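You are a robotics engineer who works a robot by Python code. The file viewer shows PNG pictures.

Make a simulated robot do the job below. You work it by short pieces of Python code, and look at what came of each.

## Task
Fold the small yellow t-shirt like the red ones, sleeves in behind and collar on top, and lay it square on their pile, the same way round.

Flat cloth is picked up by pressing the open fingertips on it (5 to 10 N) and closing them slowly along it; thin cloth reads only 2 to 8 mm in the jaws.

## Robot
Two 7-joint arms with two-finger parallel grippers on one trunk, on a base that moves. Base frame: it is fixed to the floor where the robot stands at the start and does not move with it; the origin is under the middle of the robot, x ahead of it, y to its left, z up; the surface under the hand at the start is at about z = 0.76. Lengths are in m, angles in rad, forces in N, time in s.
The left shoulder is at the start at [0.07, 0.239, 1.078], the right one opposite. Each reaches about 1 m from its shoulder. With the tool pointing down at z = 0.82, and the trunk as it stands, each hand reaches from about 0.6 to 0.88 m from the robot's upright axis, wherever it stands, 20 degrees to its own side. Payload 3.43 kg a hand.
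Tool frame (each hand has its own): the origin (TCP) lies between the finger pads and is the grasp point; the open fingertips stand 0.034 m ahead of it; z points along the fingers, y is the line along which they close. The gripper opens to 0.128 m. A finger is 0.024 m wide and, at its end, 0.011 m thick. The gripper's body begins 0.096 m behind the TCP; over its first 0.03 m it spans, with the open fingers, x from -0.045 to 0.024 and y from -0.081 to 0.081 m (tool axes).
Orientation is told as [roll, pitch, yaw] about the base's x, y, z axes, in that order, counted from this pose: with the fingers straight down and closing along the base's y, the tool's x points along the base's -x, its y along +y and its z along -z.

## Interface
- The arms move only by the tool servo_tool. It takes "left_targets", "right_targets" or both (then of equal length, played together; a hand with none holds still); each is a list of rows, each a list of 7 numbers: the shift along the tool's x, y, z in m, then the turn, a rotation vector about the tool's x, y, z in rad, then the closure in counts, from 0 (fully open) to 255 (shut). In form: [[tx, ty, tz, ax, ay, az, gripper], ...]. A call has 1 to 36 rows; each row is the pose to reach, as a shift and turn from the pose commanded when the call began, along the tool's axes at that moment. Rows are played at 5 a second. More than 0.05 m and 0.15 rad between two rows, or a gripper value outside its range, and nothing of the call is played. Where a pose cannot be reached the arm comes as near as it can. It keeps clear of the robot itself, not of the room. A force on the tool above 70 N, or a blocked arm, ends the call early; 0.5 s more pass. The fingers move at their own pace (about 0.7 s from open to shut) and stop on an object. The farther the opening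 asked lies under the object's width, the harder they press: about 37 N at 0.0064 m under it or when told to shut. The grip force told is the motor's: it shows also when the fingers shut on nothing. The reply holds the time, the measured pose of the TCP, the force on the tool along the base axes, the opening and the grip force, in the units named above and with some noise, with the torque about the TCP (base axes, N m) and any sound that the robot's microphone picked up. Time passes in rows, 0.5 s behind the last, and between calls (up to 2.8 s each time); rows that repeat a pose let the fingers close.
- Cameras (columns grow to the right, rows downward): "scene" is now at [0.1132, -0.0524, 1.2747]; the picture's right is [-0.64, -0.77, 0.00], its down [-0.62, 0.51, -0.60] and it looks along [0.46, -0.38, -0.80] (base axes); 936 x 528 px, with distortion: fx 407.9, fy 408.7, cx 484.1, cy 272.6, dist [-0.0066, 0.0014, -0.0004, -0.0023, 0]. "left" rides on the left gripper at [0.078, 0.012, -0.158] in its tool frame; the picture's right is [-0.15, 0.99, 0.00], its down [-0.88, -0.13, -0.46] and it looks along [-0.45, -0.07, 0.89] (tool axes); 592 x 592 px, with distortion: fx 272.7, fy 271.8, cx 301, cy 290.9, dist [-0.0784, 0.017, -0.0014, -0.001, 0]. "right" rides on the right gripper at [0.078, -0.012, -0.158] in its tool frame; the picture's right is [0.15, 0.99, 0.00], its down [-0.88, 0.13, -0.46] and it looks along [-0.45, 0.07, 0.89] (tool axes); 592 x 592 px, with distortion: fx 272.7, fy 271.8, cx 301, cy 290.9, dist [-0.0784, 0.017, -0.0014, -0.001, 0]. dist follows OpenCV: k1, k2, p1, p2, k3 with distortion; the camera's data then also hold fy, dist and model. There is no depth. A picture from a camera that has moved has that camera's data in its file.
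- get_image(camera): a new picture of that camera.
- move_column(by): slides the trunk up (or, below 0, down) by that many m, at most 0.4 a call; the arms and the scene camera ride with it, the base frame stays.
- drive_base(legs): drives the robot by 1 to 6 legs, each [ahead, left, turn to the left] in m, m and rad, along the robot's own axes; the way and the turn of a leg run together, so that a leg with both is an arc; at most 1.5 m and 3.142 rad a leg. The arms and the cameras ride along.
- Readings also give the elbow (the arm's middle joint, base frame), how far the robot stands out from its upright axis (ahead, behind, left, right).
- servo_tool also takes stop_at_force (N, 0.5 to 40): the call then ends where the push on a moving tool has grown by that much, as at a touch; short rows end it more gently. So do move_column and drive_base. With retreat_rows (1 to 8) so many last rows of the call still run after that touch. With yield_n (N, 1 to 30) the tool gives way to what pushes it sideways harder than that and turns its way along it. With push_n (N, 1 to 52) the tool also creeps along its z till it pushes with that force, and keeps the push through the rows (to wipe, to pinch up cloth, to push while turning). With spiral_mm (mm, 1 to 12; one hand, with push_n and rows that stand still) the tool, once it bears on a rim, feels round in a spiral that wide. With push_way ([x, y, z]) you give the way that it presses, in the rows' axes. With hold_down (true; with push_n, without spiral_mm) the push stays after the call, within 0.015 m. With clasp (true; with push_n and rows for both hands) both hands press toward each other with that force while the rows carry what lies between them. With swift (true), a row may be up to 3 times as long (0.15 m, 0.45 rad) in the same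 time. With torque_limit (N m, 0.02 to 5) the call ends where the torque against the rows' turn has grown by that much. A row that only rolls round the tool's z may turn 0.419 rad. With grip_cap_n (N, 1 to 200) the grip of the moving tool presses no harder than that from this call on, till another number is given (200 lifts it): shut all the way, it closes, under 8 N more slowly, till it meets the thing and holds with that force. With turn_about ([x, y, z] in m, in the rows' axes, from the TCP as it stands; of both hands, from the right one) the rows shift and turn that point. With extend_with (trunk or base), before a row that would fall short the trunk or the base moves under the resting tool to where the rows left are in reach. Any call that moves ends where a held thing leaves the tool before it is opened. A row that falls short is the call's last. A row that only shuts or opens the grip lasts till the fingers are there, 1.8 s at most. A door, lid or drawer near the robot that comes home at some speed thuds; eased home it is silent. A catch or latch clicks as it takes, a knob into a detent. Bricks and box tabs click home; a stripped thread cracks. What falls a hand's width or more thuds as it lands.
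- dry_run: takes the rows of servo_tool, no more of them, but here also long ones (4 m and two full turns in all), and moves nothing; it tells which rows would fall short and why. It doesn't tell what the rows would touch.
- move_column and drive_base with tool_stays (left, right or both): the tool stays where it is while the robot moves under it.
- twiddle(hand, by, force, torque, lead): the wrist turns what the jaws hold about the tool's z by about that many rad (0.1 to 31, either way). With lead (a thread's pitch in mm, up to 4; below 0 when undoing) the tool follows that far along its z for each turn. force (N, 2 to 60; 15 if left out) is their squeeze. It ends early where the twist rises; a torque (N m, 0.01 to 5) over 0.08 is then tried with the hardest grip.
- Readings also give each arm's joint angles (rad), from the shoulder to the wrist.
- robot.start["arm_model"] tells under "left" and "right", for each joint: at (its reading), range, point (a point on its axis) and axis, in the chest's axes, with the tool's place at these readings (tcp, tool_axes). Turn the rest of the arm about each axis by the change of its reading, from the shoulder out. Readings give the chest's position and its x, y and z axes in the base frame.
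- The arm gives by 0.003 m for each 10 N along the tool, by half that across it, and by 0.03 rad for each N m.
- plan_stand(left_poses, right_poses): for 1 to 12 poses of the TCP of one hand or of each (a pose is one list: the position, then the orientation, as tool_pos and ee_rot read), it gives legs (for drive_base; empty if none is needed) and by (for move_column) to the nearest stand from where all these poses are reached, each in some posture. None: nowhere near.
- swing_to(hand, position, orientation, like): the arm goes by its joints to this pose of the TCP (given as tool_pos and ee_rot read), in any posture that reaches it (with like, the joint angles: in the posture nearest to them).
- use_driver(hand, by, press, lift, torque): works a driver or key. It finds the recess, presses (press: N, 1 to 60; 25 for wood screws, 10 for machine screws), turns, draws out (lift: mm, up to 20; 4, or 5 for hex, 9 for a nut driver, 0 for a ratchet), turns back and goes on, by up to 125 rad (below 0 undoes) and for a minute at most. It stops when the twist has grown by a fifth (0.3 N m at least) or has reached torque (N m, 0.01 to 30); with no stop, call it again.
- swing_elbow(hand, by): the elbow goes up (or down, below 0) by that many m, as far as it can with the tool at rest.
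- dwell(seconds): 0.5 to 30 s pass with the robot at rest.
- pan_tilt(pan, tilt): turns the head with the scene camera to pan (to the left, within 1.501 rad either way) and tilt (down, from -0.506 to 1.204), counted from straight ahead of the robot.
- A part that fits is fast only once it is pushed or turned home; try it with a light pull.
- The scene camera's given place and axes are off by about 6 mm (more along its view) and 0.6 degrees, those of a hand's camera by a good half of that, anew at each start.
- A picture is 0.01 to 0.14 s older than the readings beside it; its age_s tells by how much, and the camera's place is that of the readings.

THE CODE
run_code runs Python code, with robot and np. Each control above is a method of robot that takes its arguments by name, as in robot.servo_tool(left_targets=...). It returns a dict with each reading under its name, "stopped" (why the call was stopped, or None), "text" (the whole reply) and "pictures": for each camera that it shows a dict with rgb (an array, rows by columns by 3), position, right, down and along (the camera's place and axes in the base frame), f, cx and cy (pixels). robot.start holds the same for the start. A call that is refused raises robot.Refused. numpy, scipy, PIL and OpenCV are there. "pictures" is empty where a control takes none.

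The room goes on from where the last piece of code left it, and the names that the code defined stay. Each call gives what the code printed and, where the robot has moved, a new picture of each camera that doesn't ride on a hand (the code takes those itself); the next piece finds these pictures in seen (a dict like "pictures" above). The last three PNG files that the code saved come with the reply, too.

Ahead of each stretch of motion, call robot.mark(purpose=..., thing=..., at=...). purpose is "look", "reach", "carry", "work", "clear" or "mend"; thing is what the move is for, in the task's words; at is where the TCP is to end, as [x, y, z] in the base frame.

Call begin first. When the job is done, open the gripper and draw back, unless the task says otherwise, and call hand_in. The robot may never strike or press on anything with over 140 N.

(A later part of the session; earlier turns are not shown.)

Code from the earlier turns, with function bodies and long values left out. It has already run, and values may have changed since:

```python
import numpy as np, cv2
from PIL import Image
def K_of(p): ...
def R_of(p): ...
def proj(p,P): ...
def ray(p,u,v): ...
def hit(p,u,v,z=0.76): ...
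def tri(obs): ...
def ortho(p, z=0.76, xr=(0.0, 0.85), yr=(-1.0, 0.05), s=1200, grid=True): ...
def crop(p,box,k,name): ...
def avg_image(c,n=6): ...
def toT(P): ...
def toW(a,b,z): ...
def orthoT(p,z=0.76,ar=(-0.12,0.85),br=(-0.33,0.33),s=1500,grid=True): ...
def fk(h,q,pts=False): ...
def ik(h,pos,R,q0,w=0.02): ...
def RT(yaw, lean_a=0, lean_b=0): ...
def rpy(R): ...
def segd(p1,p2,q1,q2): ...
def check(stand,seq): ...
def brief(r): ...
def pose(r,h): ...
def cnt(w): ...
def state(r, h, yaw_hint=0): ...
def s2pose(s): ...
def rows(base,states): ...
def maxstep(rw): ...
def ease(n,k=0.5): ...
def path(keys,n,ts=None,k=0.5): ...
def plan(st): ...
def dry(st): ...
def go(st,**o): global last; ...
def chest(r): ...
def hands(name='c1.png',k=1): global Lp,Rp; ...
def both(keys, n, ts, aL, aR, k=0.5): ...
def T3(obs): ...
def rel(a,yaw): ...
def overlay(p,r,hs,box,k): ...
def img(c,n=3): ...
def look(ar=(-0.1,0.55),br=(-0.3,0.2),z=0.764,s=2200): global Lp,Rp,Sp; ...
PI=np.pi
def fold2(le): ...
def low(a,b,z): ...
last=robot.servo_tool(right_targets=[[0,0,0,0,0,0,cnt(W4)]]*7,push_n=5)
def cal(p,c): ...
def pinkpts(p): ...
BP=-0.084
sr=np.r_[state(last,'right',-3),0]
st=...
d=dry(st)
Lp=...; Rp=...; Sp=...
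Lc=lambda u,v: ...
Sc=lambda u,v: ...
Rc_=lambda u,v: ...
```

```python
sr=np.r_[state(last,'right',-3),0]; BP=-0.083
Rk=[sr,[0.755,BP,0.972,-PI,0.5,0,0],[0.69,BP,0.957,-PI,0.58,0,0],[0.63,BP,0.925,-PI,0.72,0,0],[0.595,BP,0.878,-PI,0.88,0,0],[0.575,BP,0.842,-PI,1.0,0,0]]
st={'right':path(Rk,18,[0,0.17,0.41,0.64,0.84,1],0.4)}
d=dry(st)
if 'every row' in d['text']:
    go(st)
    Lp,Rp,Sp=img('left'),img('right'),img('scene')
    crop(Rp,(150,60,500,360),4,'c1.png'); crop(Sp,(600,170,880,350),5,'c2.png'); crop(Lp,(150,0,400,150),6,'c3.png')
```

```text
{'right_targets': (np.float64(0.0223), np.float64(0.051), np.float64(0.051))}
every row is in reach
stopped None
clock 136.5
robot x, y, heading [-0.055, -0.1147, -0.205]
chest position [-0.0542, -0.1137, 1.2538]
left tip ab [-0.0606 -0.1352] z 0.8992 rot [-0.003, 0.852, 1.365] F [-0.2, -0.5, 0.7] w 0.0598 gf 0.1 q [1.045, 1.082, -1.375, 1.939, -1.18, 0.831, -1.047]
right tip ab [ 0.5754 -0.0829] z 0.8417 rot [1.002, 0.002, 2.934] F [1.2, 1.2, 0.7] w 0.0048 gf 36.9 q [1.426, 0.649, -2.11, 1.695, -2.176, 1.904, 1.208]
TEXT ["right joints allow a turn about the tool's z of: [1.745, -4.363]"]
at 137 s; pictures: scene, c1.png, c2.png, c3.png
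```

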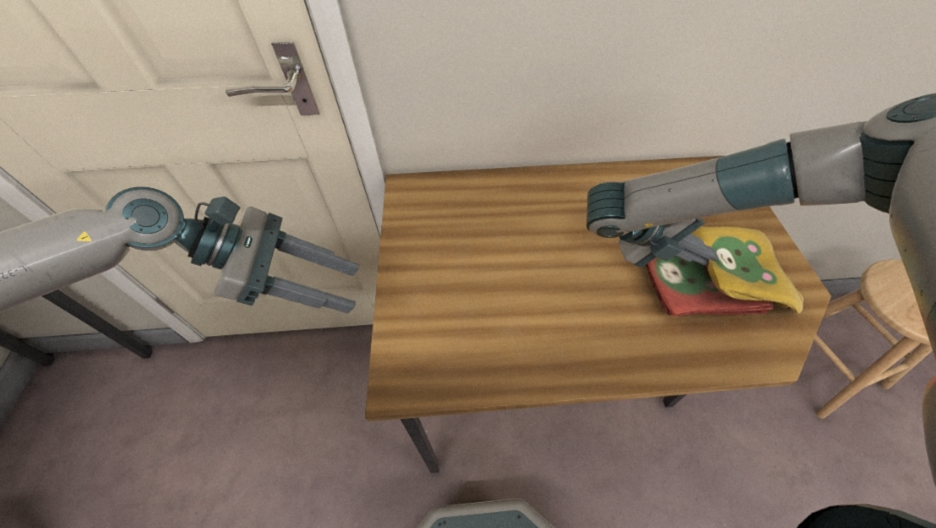

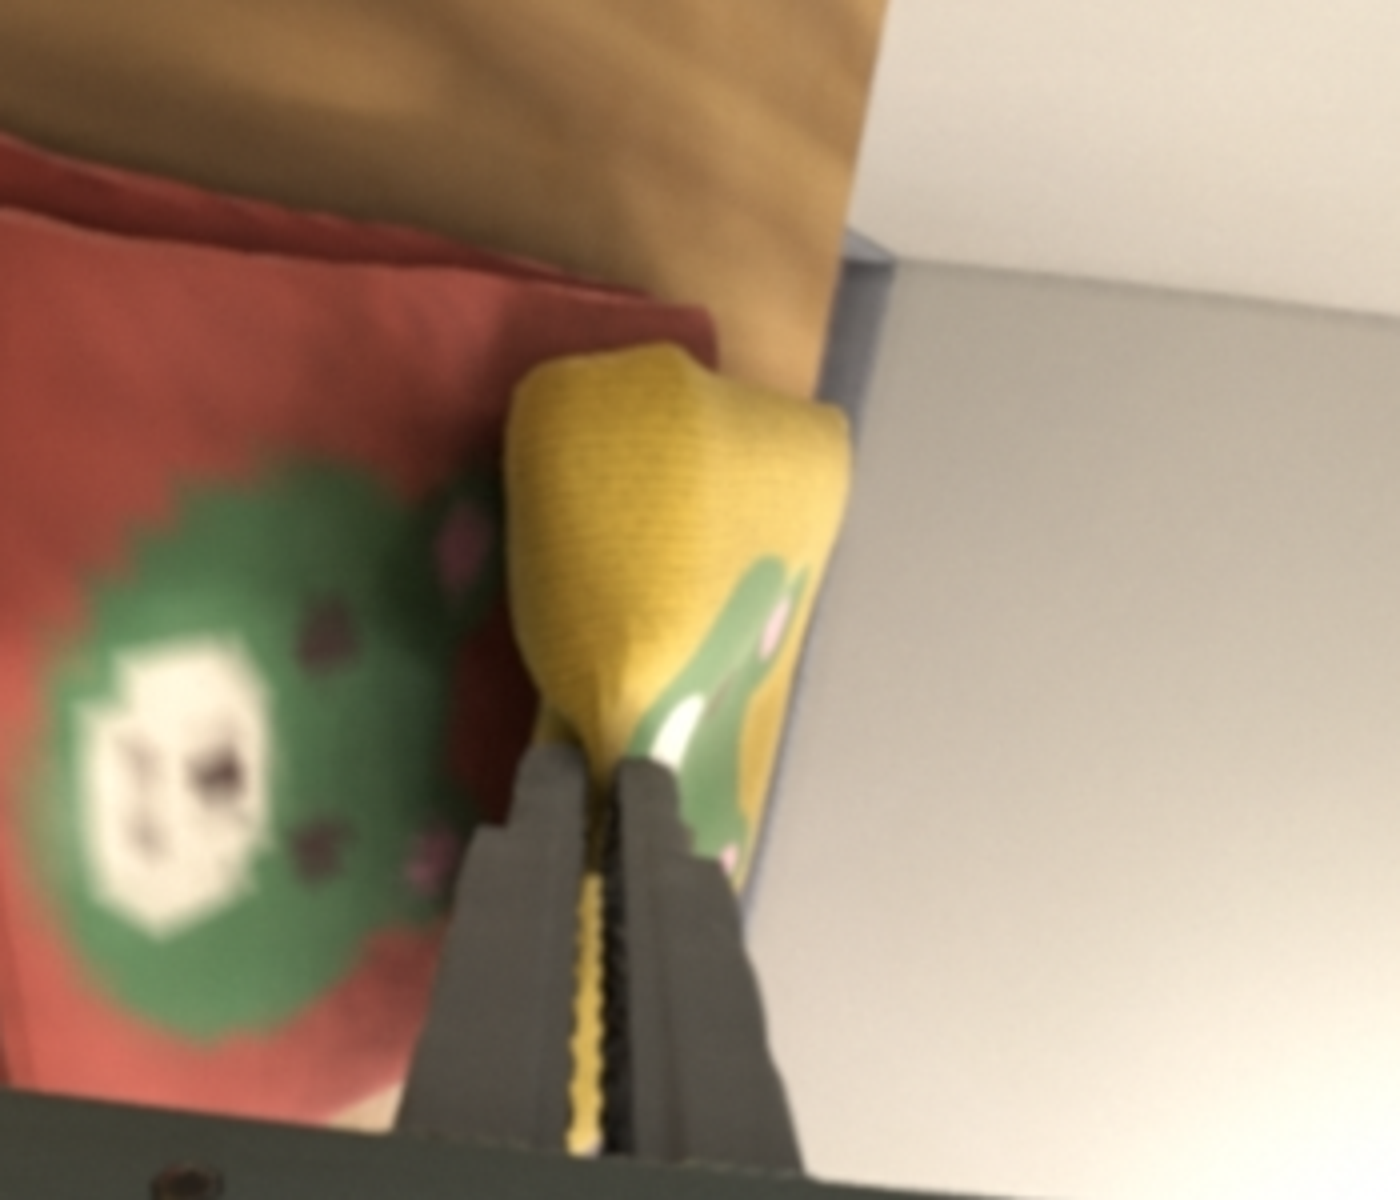

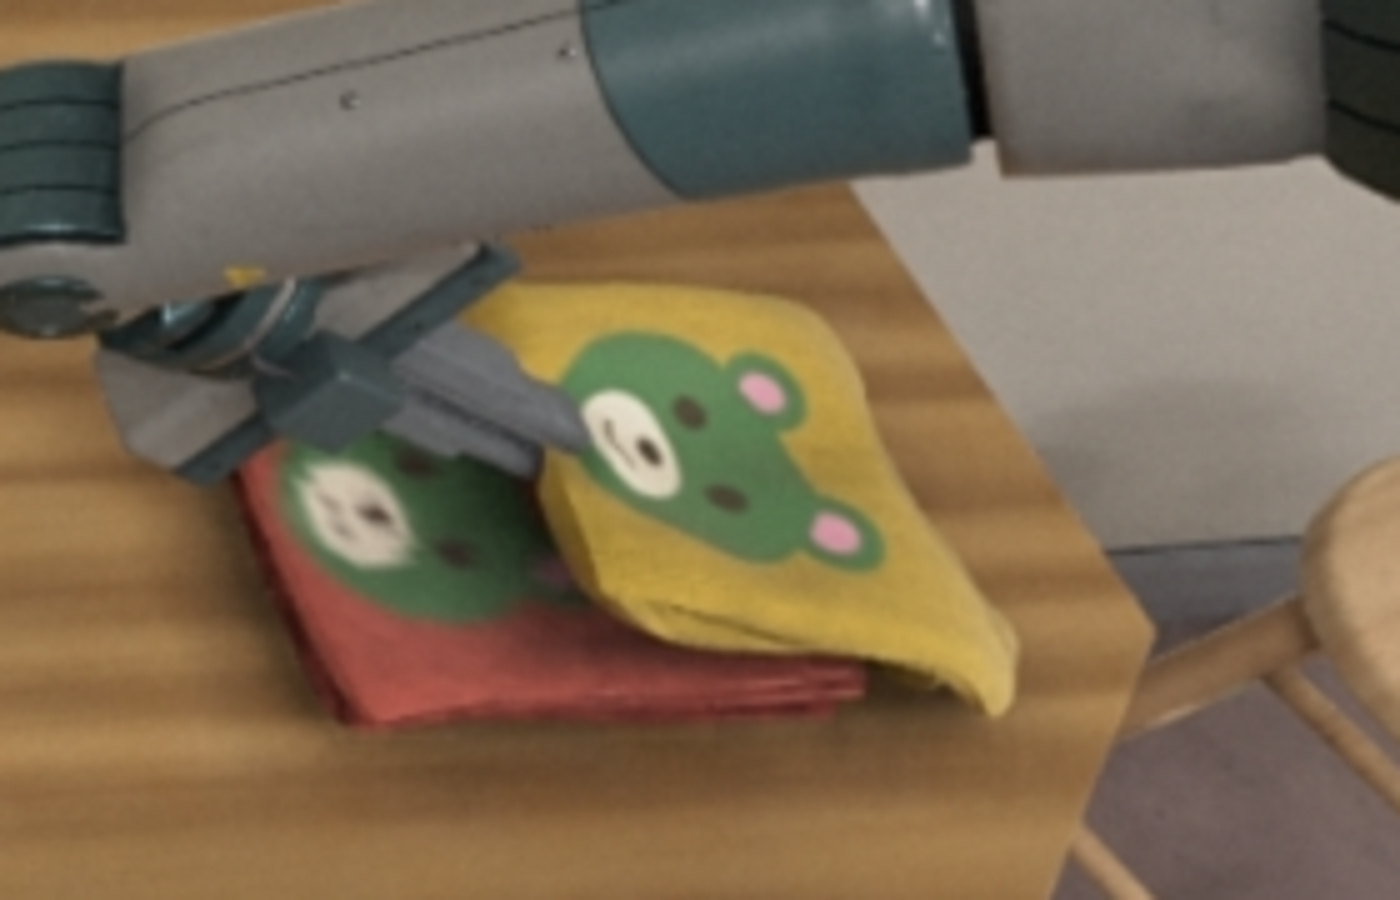

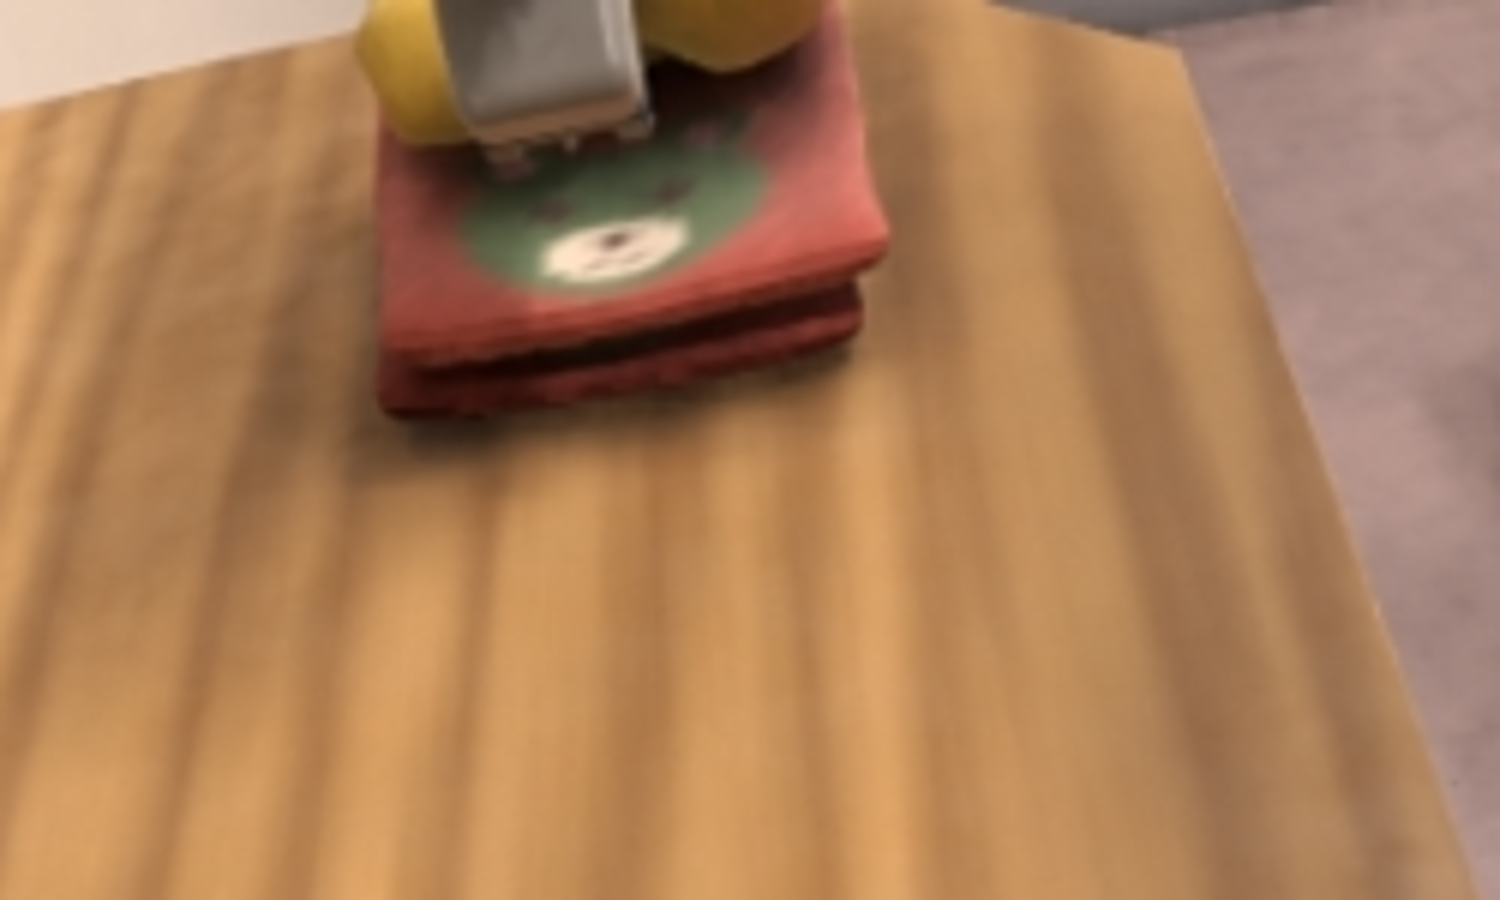

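```python
sr=np.r_[state(last,'right',-3),0]
st={'right':path([sr,[0.535,BP,0.826,-PI,1.0,0,0],[0.497,BP,0.819,-PI,1.0,0,0]],9,[0,0.5,1],0.5)}
d=dry(st)
if 'every row' in d['text']:
    go(st)
    Lp,Rp,Sp=img('left'),img('right'),img('scene')
    crop(Rp,(150,60,500,360),4,'c1.png'); crop(Sp,(590,190,830,340),6,'c2.png'); crop(Lp,(170,0,350,100),8,'c3.png')
```

```text
{'right_targets': (np.float64(0.0115), np.float64(0.001), np.float64(0.001))}
every row is in reach
stopped None
clock 139.2
robot x, y, heading [-0.055, -0.1147, -0.207]
chest position [-0.054, -0.1134, 1.2539]
left tip ab [-0.0608 -0.1352] z 0.8992 rot [-0.003, 0.852, 1.365] F [-0.3, -0.6, 0.1] w 0.0598 gf 0.1 q [1.045, 1.082, -1.375, 1.939, -1.18, 0.829, -1.047]
right tip ab [ 0.4965 -0.0827] z 0.8190 rot [0.997, 0.002, 2.934] F [0.0, 0.6, 1.0] w 0.0048 gf 37.5 q [1.396, 0.476, -2.128, 1.63, -2.07, 1.918, 1.319]
TEXT ["right joints allow a turn about the tool's z of: [1.745, -4.363]"]
at 139 s; pictures: scene, c1.png, c2.png, c3.png
```

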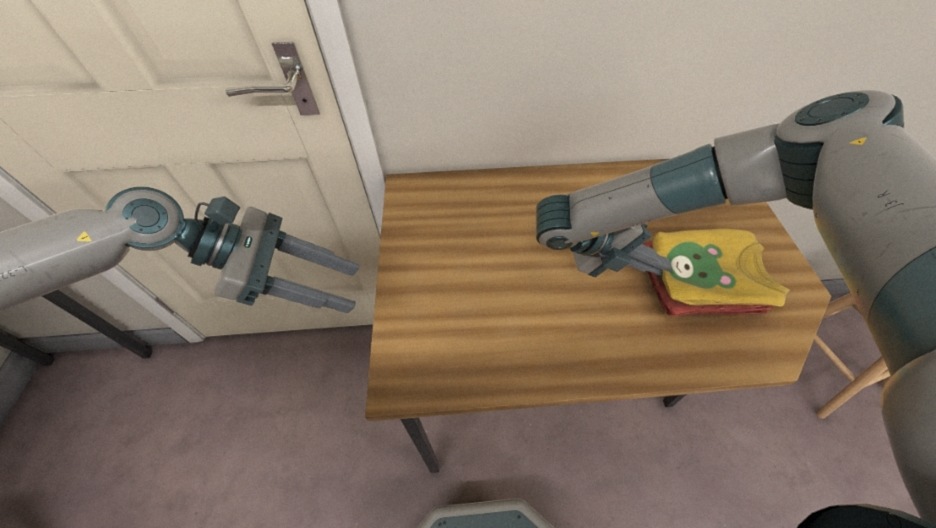

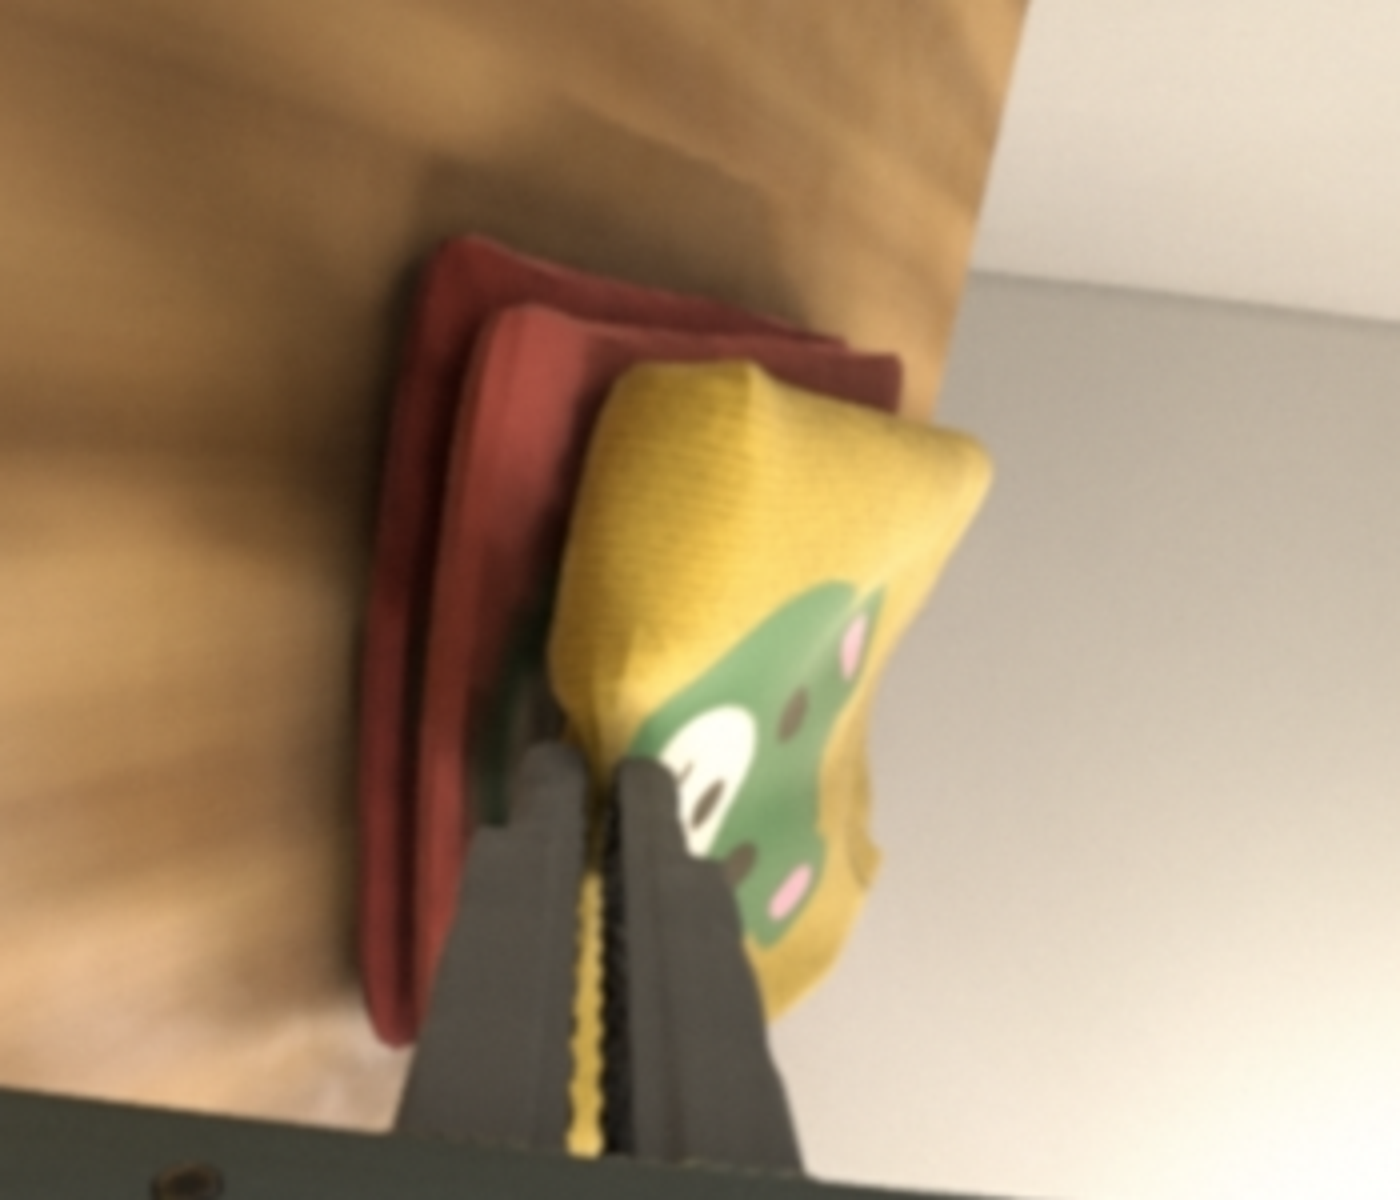

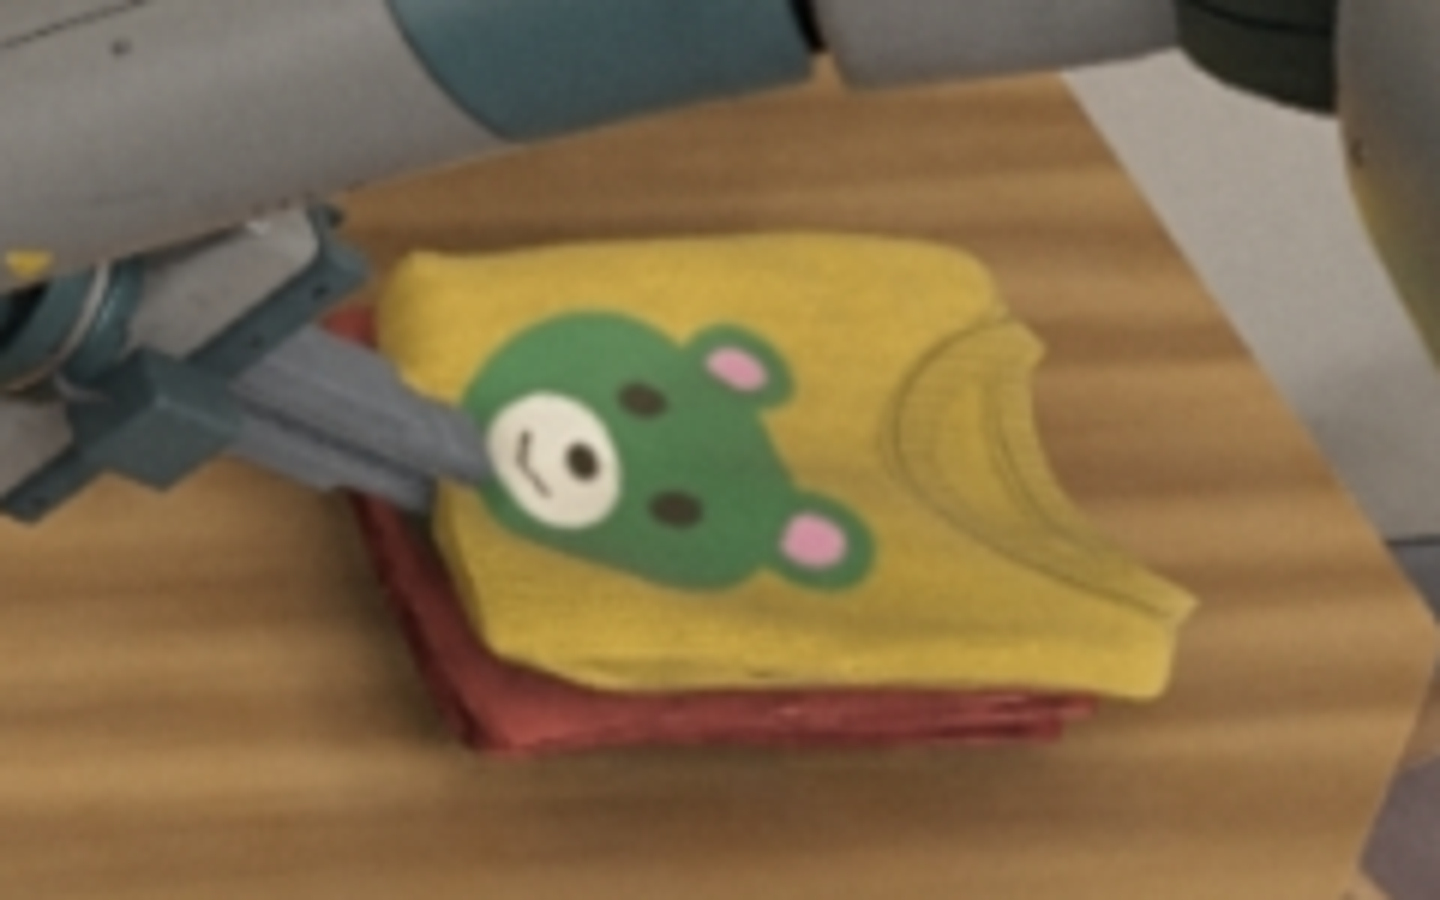

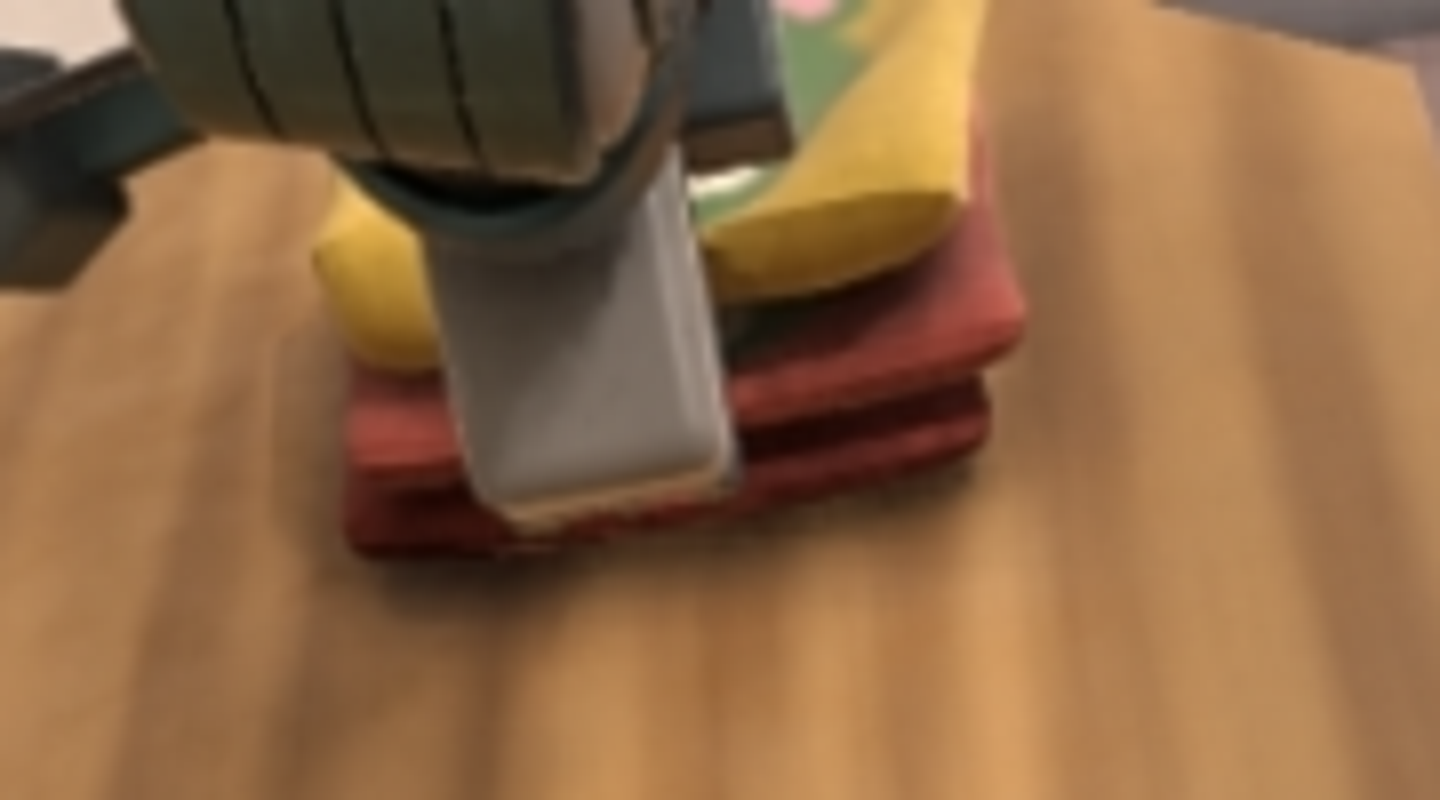

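```python
Lc=lambda u,v:(Lp,170+u/8-.5,0+v/8-.5); Sc=lambda u,v:(Sp,590+u/6-.5,190+v/6-.5); Rc_=lambda u,v:(Rp,150+u/4-.5,60+v/4-.5)
for n,o in {'ear far':[Rc_(853,648),Sc(737,368)],'ear near':[Rc_(790,893),Sc(815,540)],'nose':[Rc_(708,803),Sc(582,462)],'eye far':[Rc_(793,713),Sc(642,400)],
 'tip near':[Rc_(880,852),Sc(1197,603)],'fold far':[Rc_(748,363),Sc(415,255),Lc(315,255)],'fold near':[Lc(962,197),Sc(490,645)],'sh far':[Rc_(985,450),Sc(940,245)]}.items(): print(n,T3(o))
Image.fromarray(orthoT(Sp,0.828,(0.44,0.76),(-0.23,0.05),3500)).save('c1.png')
```

```text
ear far (array([ 0.6004, -0.0604,  0.8305]), array([0.002, 0.002]))
ear near (array([ 0.5961, -0.1287,  0.8317]), array([0.002, 0.002]))
nose (array([ 0.5393, -0.0894,  0.8258]), array([0.0015, 0.0015]))
eye far (array([ 0.5638, -0.0711,  0.8316]), array([0.0016, 0.0016]))
tip near (array([ 0.7121, -0.1545,  0.824 ]), array([0.0005, 0.0005]))
fold far (array([ 0.5136, -0.0015,  0.828 ]), array([0.0018, 0.001 , 0.0009]))
fold near (array([ 0.4848, -0.1565,  0.8281]), array([0.0021, 0.0021]))
sh far (array([ 0.6955, -0.0104,  0.8262]), array([0.0018, 0.0018]))
at 139 s; pictures: c1.png
```

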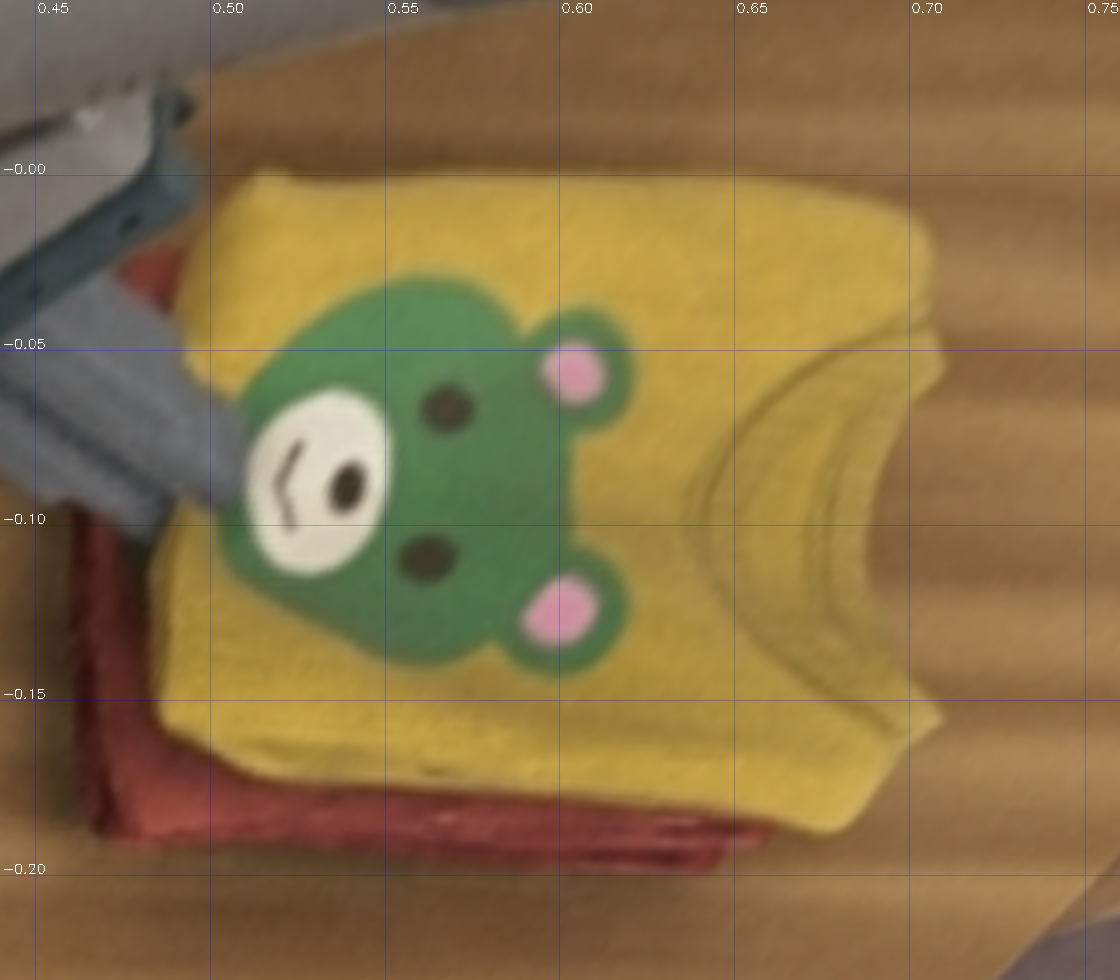

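```python
sr=np.r_[state(last,'right',-3),0]; dl=0.16
g=[0.492,-0.085,0.816,-PI+dl,np.cos(dl),np.sin(dl),0]
st={'right':path([sr,g],6)}
d=dry(st)
if 'every row' in d['text']:
    go(st)
    Lp,Rp,Sp=img('left'),img('right'),img('scene')
    Image.fromarray(orthoT(Sp,0.828,(0.44,0.76),(-0.23,0.05),3500)).save('c1.png'); crop(Rp,(150,60,500,360),4,'c2.png')
```

```text
{'right_targets': (np.float64(0.0018), np.float64(0.033), np.float64(0.033))}
every row is in reach
stopped None
clock 140.8
robot x, y, heading [-0.055, -0.1147, -0.207]
chest position [-0.0541, -0.1134, 1.2539]
left tip ab [-0.0608 -0.1351] z 0.8992 rot [-0.004, 0.853, 1.365] F [-0.2, -0.7, 0.4] w 0.0598 gf 0.0 q [1.045, 1.08, -1.375, 1.939, -1.18, 0.829, -1.047]
right tip ab [ 0.4921 -0.0848] z 0.8161 rot [1.003, -0.002, 3.091] F [0.7, 0.3, 1.2] w 0.0048 gf 37.0 q [1.407, 0.485, -2.182, 1.742, -2.169, 1.901, 1.302]
TEXT ["right joints allow a turn about the tool's z of: [1.745, -4.363]"]
at 143 s; pictures: scene, c1.png, c2.png
```

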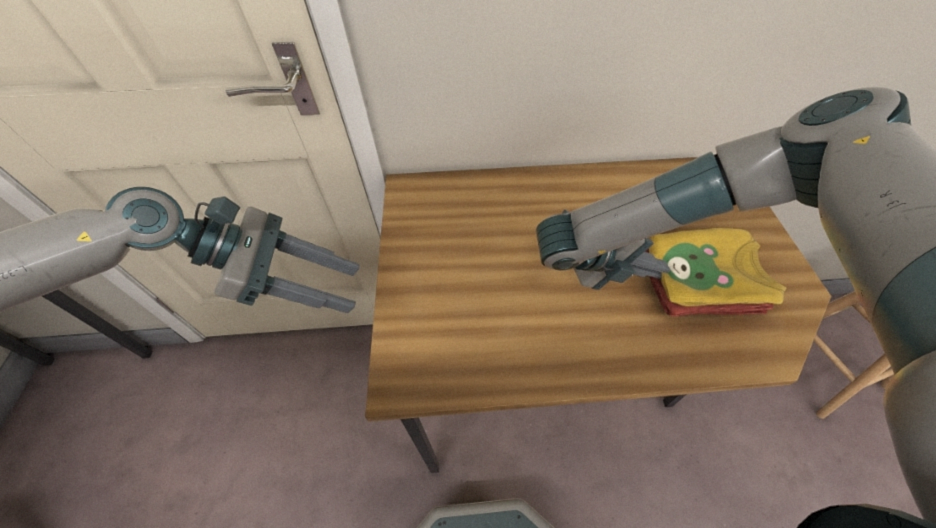

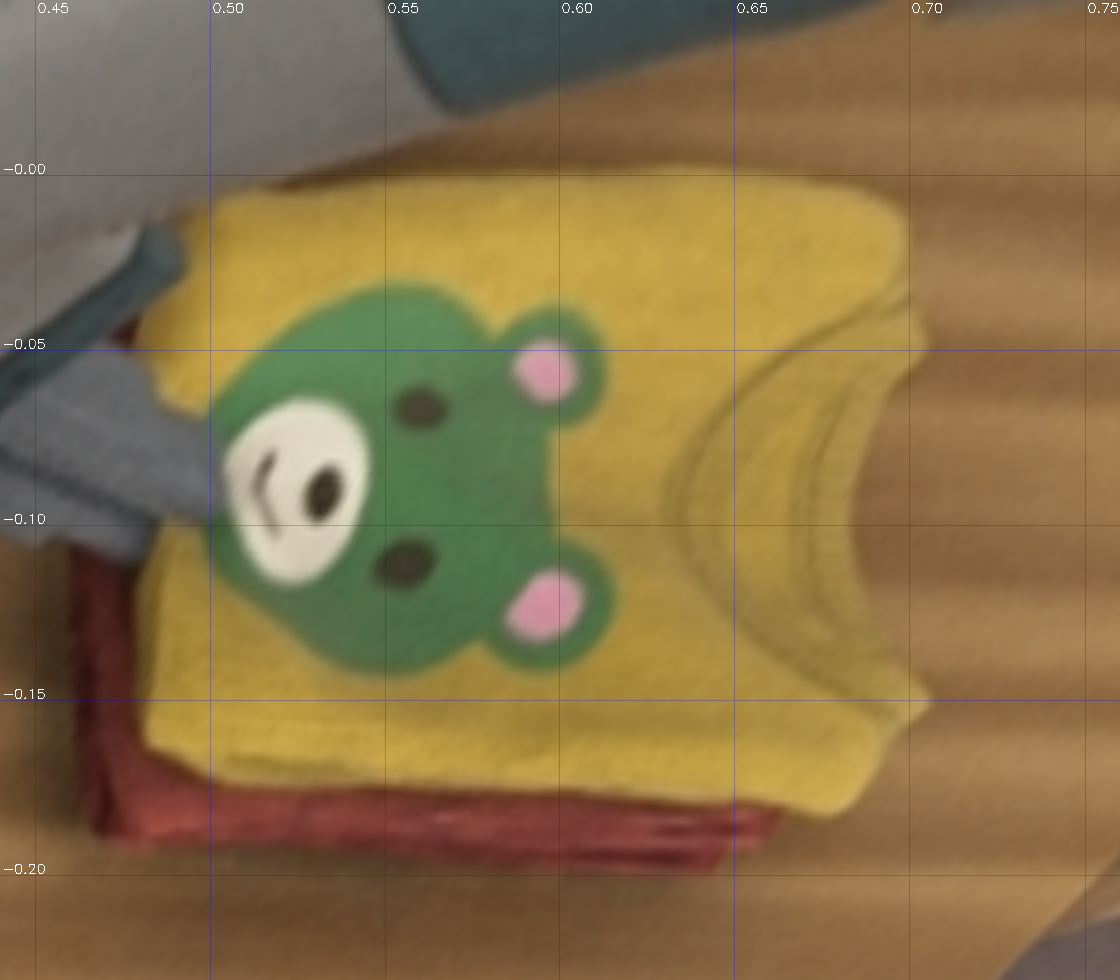

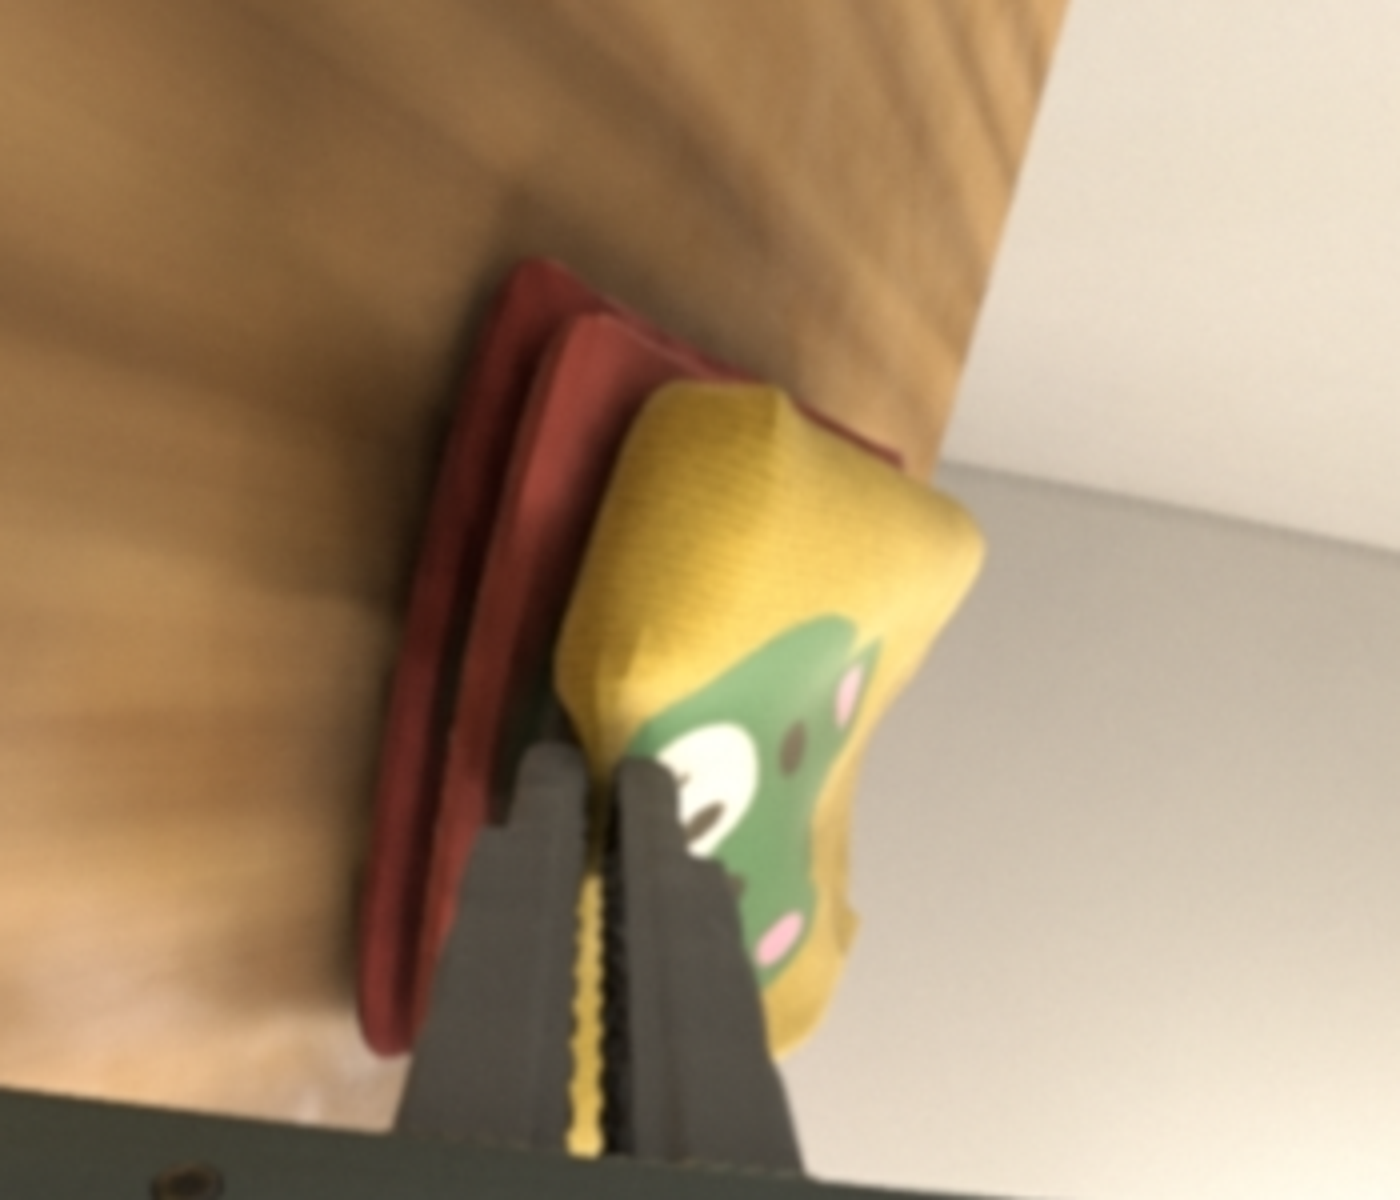

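```python
from PIL import Image
Sp=img('scene'); Rp=img('right')
crop(Sp,(590,190,830,340),5,'c1.png')
Image.fromarray(Rp['rgb']).resize((1184,1184),Image.LANCZOS).save('c2.png')
print(state(last,'right',-3))
```

```text
[ 0.49212119 -0.08481662  0.81611567 -2.98226295  0.99067183  0.15678295]
at 143 s; pictures: c1.png, c2.png
```

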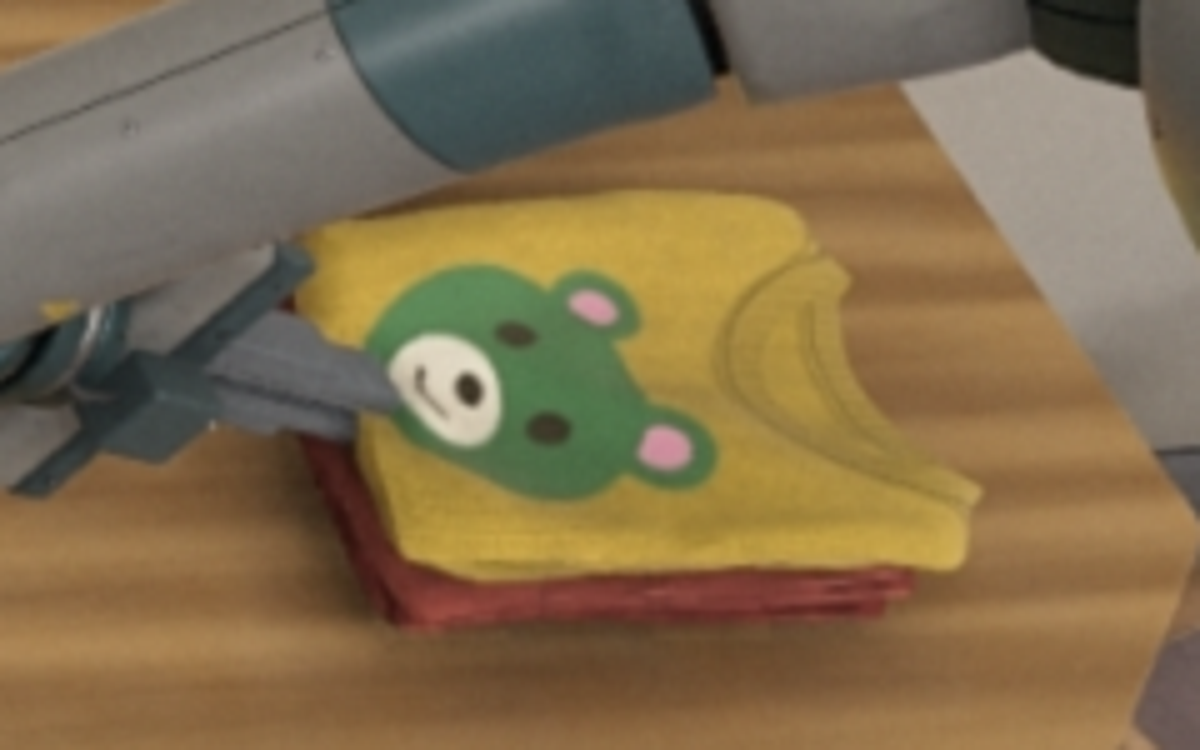

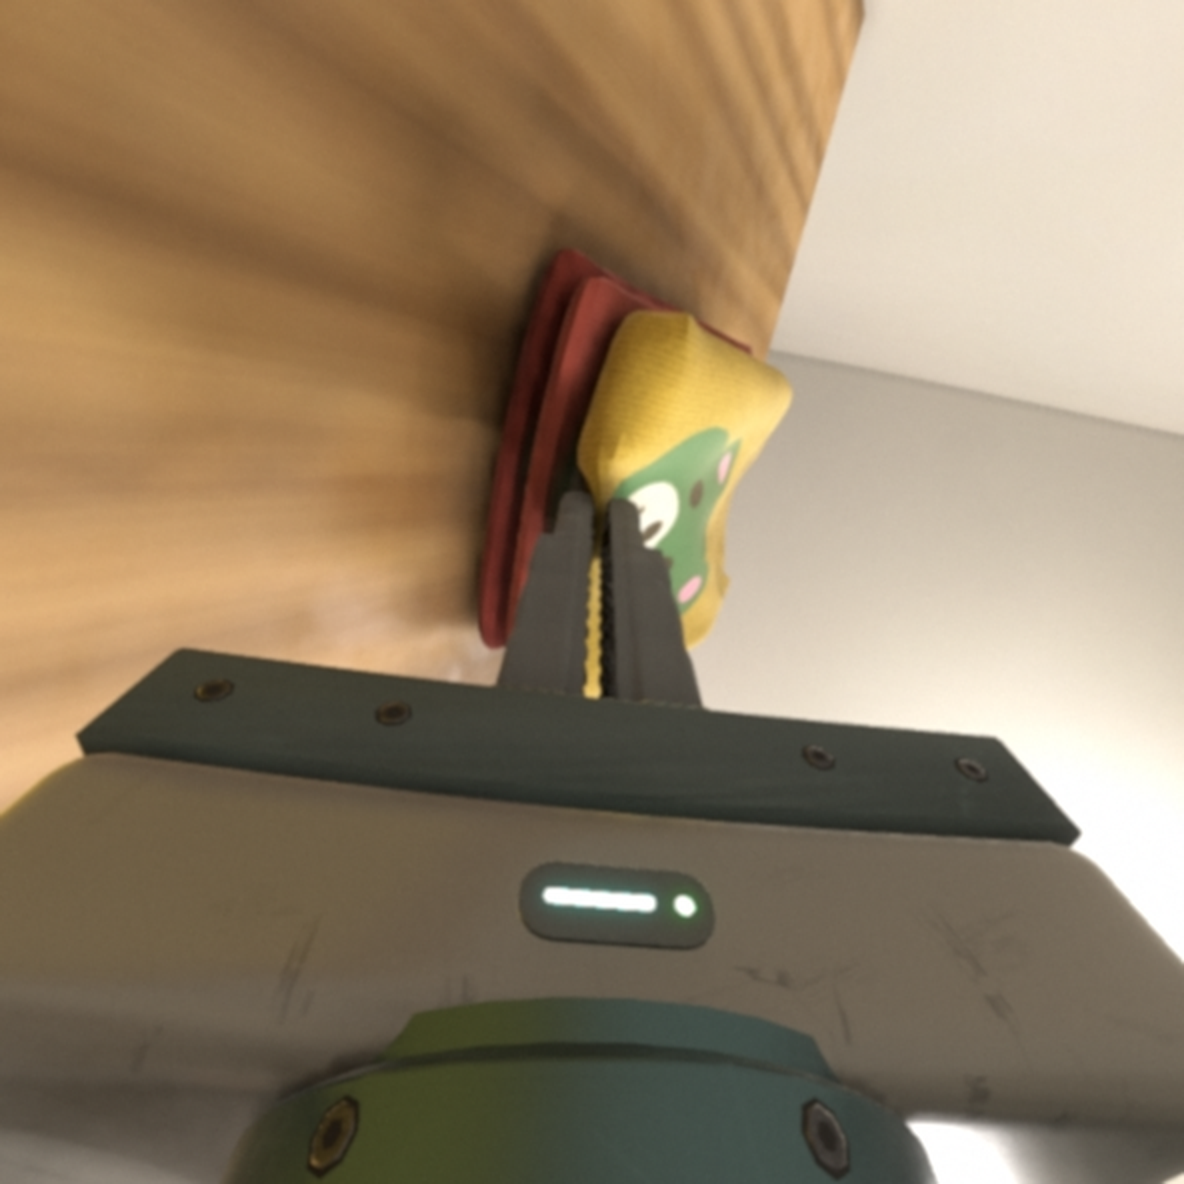

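```python
s0=np.r_[state(last,'right',-3),0.0]
s1=s0.copy(); s1[0]+=0.003; s1[1]+=0.006; s1[2]-=0.002
st=path([s0,s1],4)
robot.mark(purpose='carry',thing='yellow t-shirt, square on the red pile',at=s2pose(s1)[0].tolist())
r=go({'right':st})
s2=s1.copy(); s2[6]=0.022; s2[2]+=0.004; s2[0]-=0.002
s3=s2.copy(); s3[0]-=0.035; s3[2]+=0.012; s3[6]=0.03
s4=s3.copy(); s4[0]-=0.02; s4[2]+=0.06; s4[6]=0.04
st=np.vstack([path([s1,s2],3),path([s2,s3,s4],9)])
d=dry({'right':st}); print(d['text'][:200])
robot.mark(purpose='clear',thing='yellow t-shirt',at=s2pose(s4)[0].tolist())
r=go({'right':st})
Sp=img('scene'); Rp=img('right')
crop(Sp,(590,190,830,340),5,'c1.png')
crop(Rp,(150,50,450,350),4,'c2.png')
```

```text
stopped None
clock 143.7
robot x, y, heading [-0.055, -0.1147, -0.207]
chest position [-0.0541, -0.1132, 1.2539]
left tip ab [-0.0609 -0.1352] z 0.8992 rot [-0.004, 0.853, 1.365] F [-0.3, -0.5, 0.2] w 0.0598 gf 0.0 q [1.045, 1.08, -1.375, 1.939, -1.18, 0.829, -1.047]
right tip ab [ 0.4947 -0.0787] z 0.8141 rot [1.002, -0.003, 3.091] F [0.8, 1.6, 1.3] w 0.0048 gf 37.2 q [1.407, 0.483, -2.183, 1.721, -2.175, 1.887, 1.285]
TEXT ["right joints allow a turn about the tool's z of: [1.745, -4.363]"]
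{'right_targets': (np.float64(0.0169), np.float64(0.001), np.float64(0.001))}
every row is in reach
every row is in reach
stopped None
clock 146.6
robot x, y, heading [-0.055, -0.1147, -0.207]
chest position [-0.0539, -0.113, 1.2534]
left tip ab [-0.0611 -0.1352] z 0.8991 rot [-0.004, 0.853, 1.365] F [-0.3, -0.7, 0.3] w 0.0598 gf 0.1 q [1.047, 1.082, -1.375, 1.941, -1.18, 0.831, -1.045]
right tip ab [ 0.4384 -0.0791] z 0.8899 rot [1.005, -0.004, 3.096] F [1.3, 0.8, 0.5] w 0.0396 gf 0.0 q [1.581, 0.375, -2.218, 1.819, -1.955, 1.93, 1.365]
TEXT ["right joints allow a turn about the tool's z of: [1.571, -4.363]"]
at 147 s; pictures: scene, c1.png, c2.png
```

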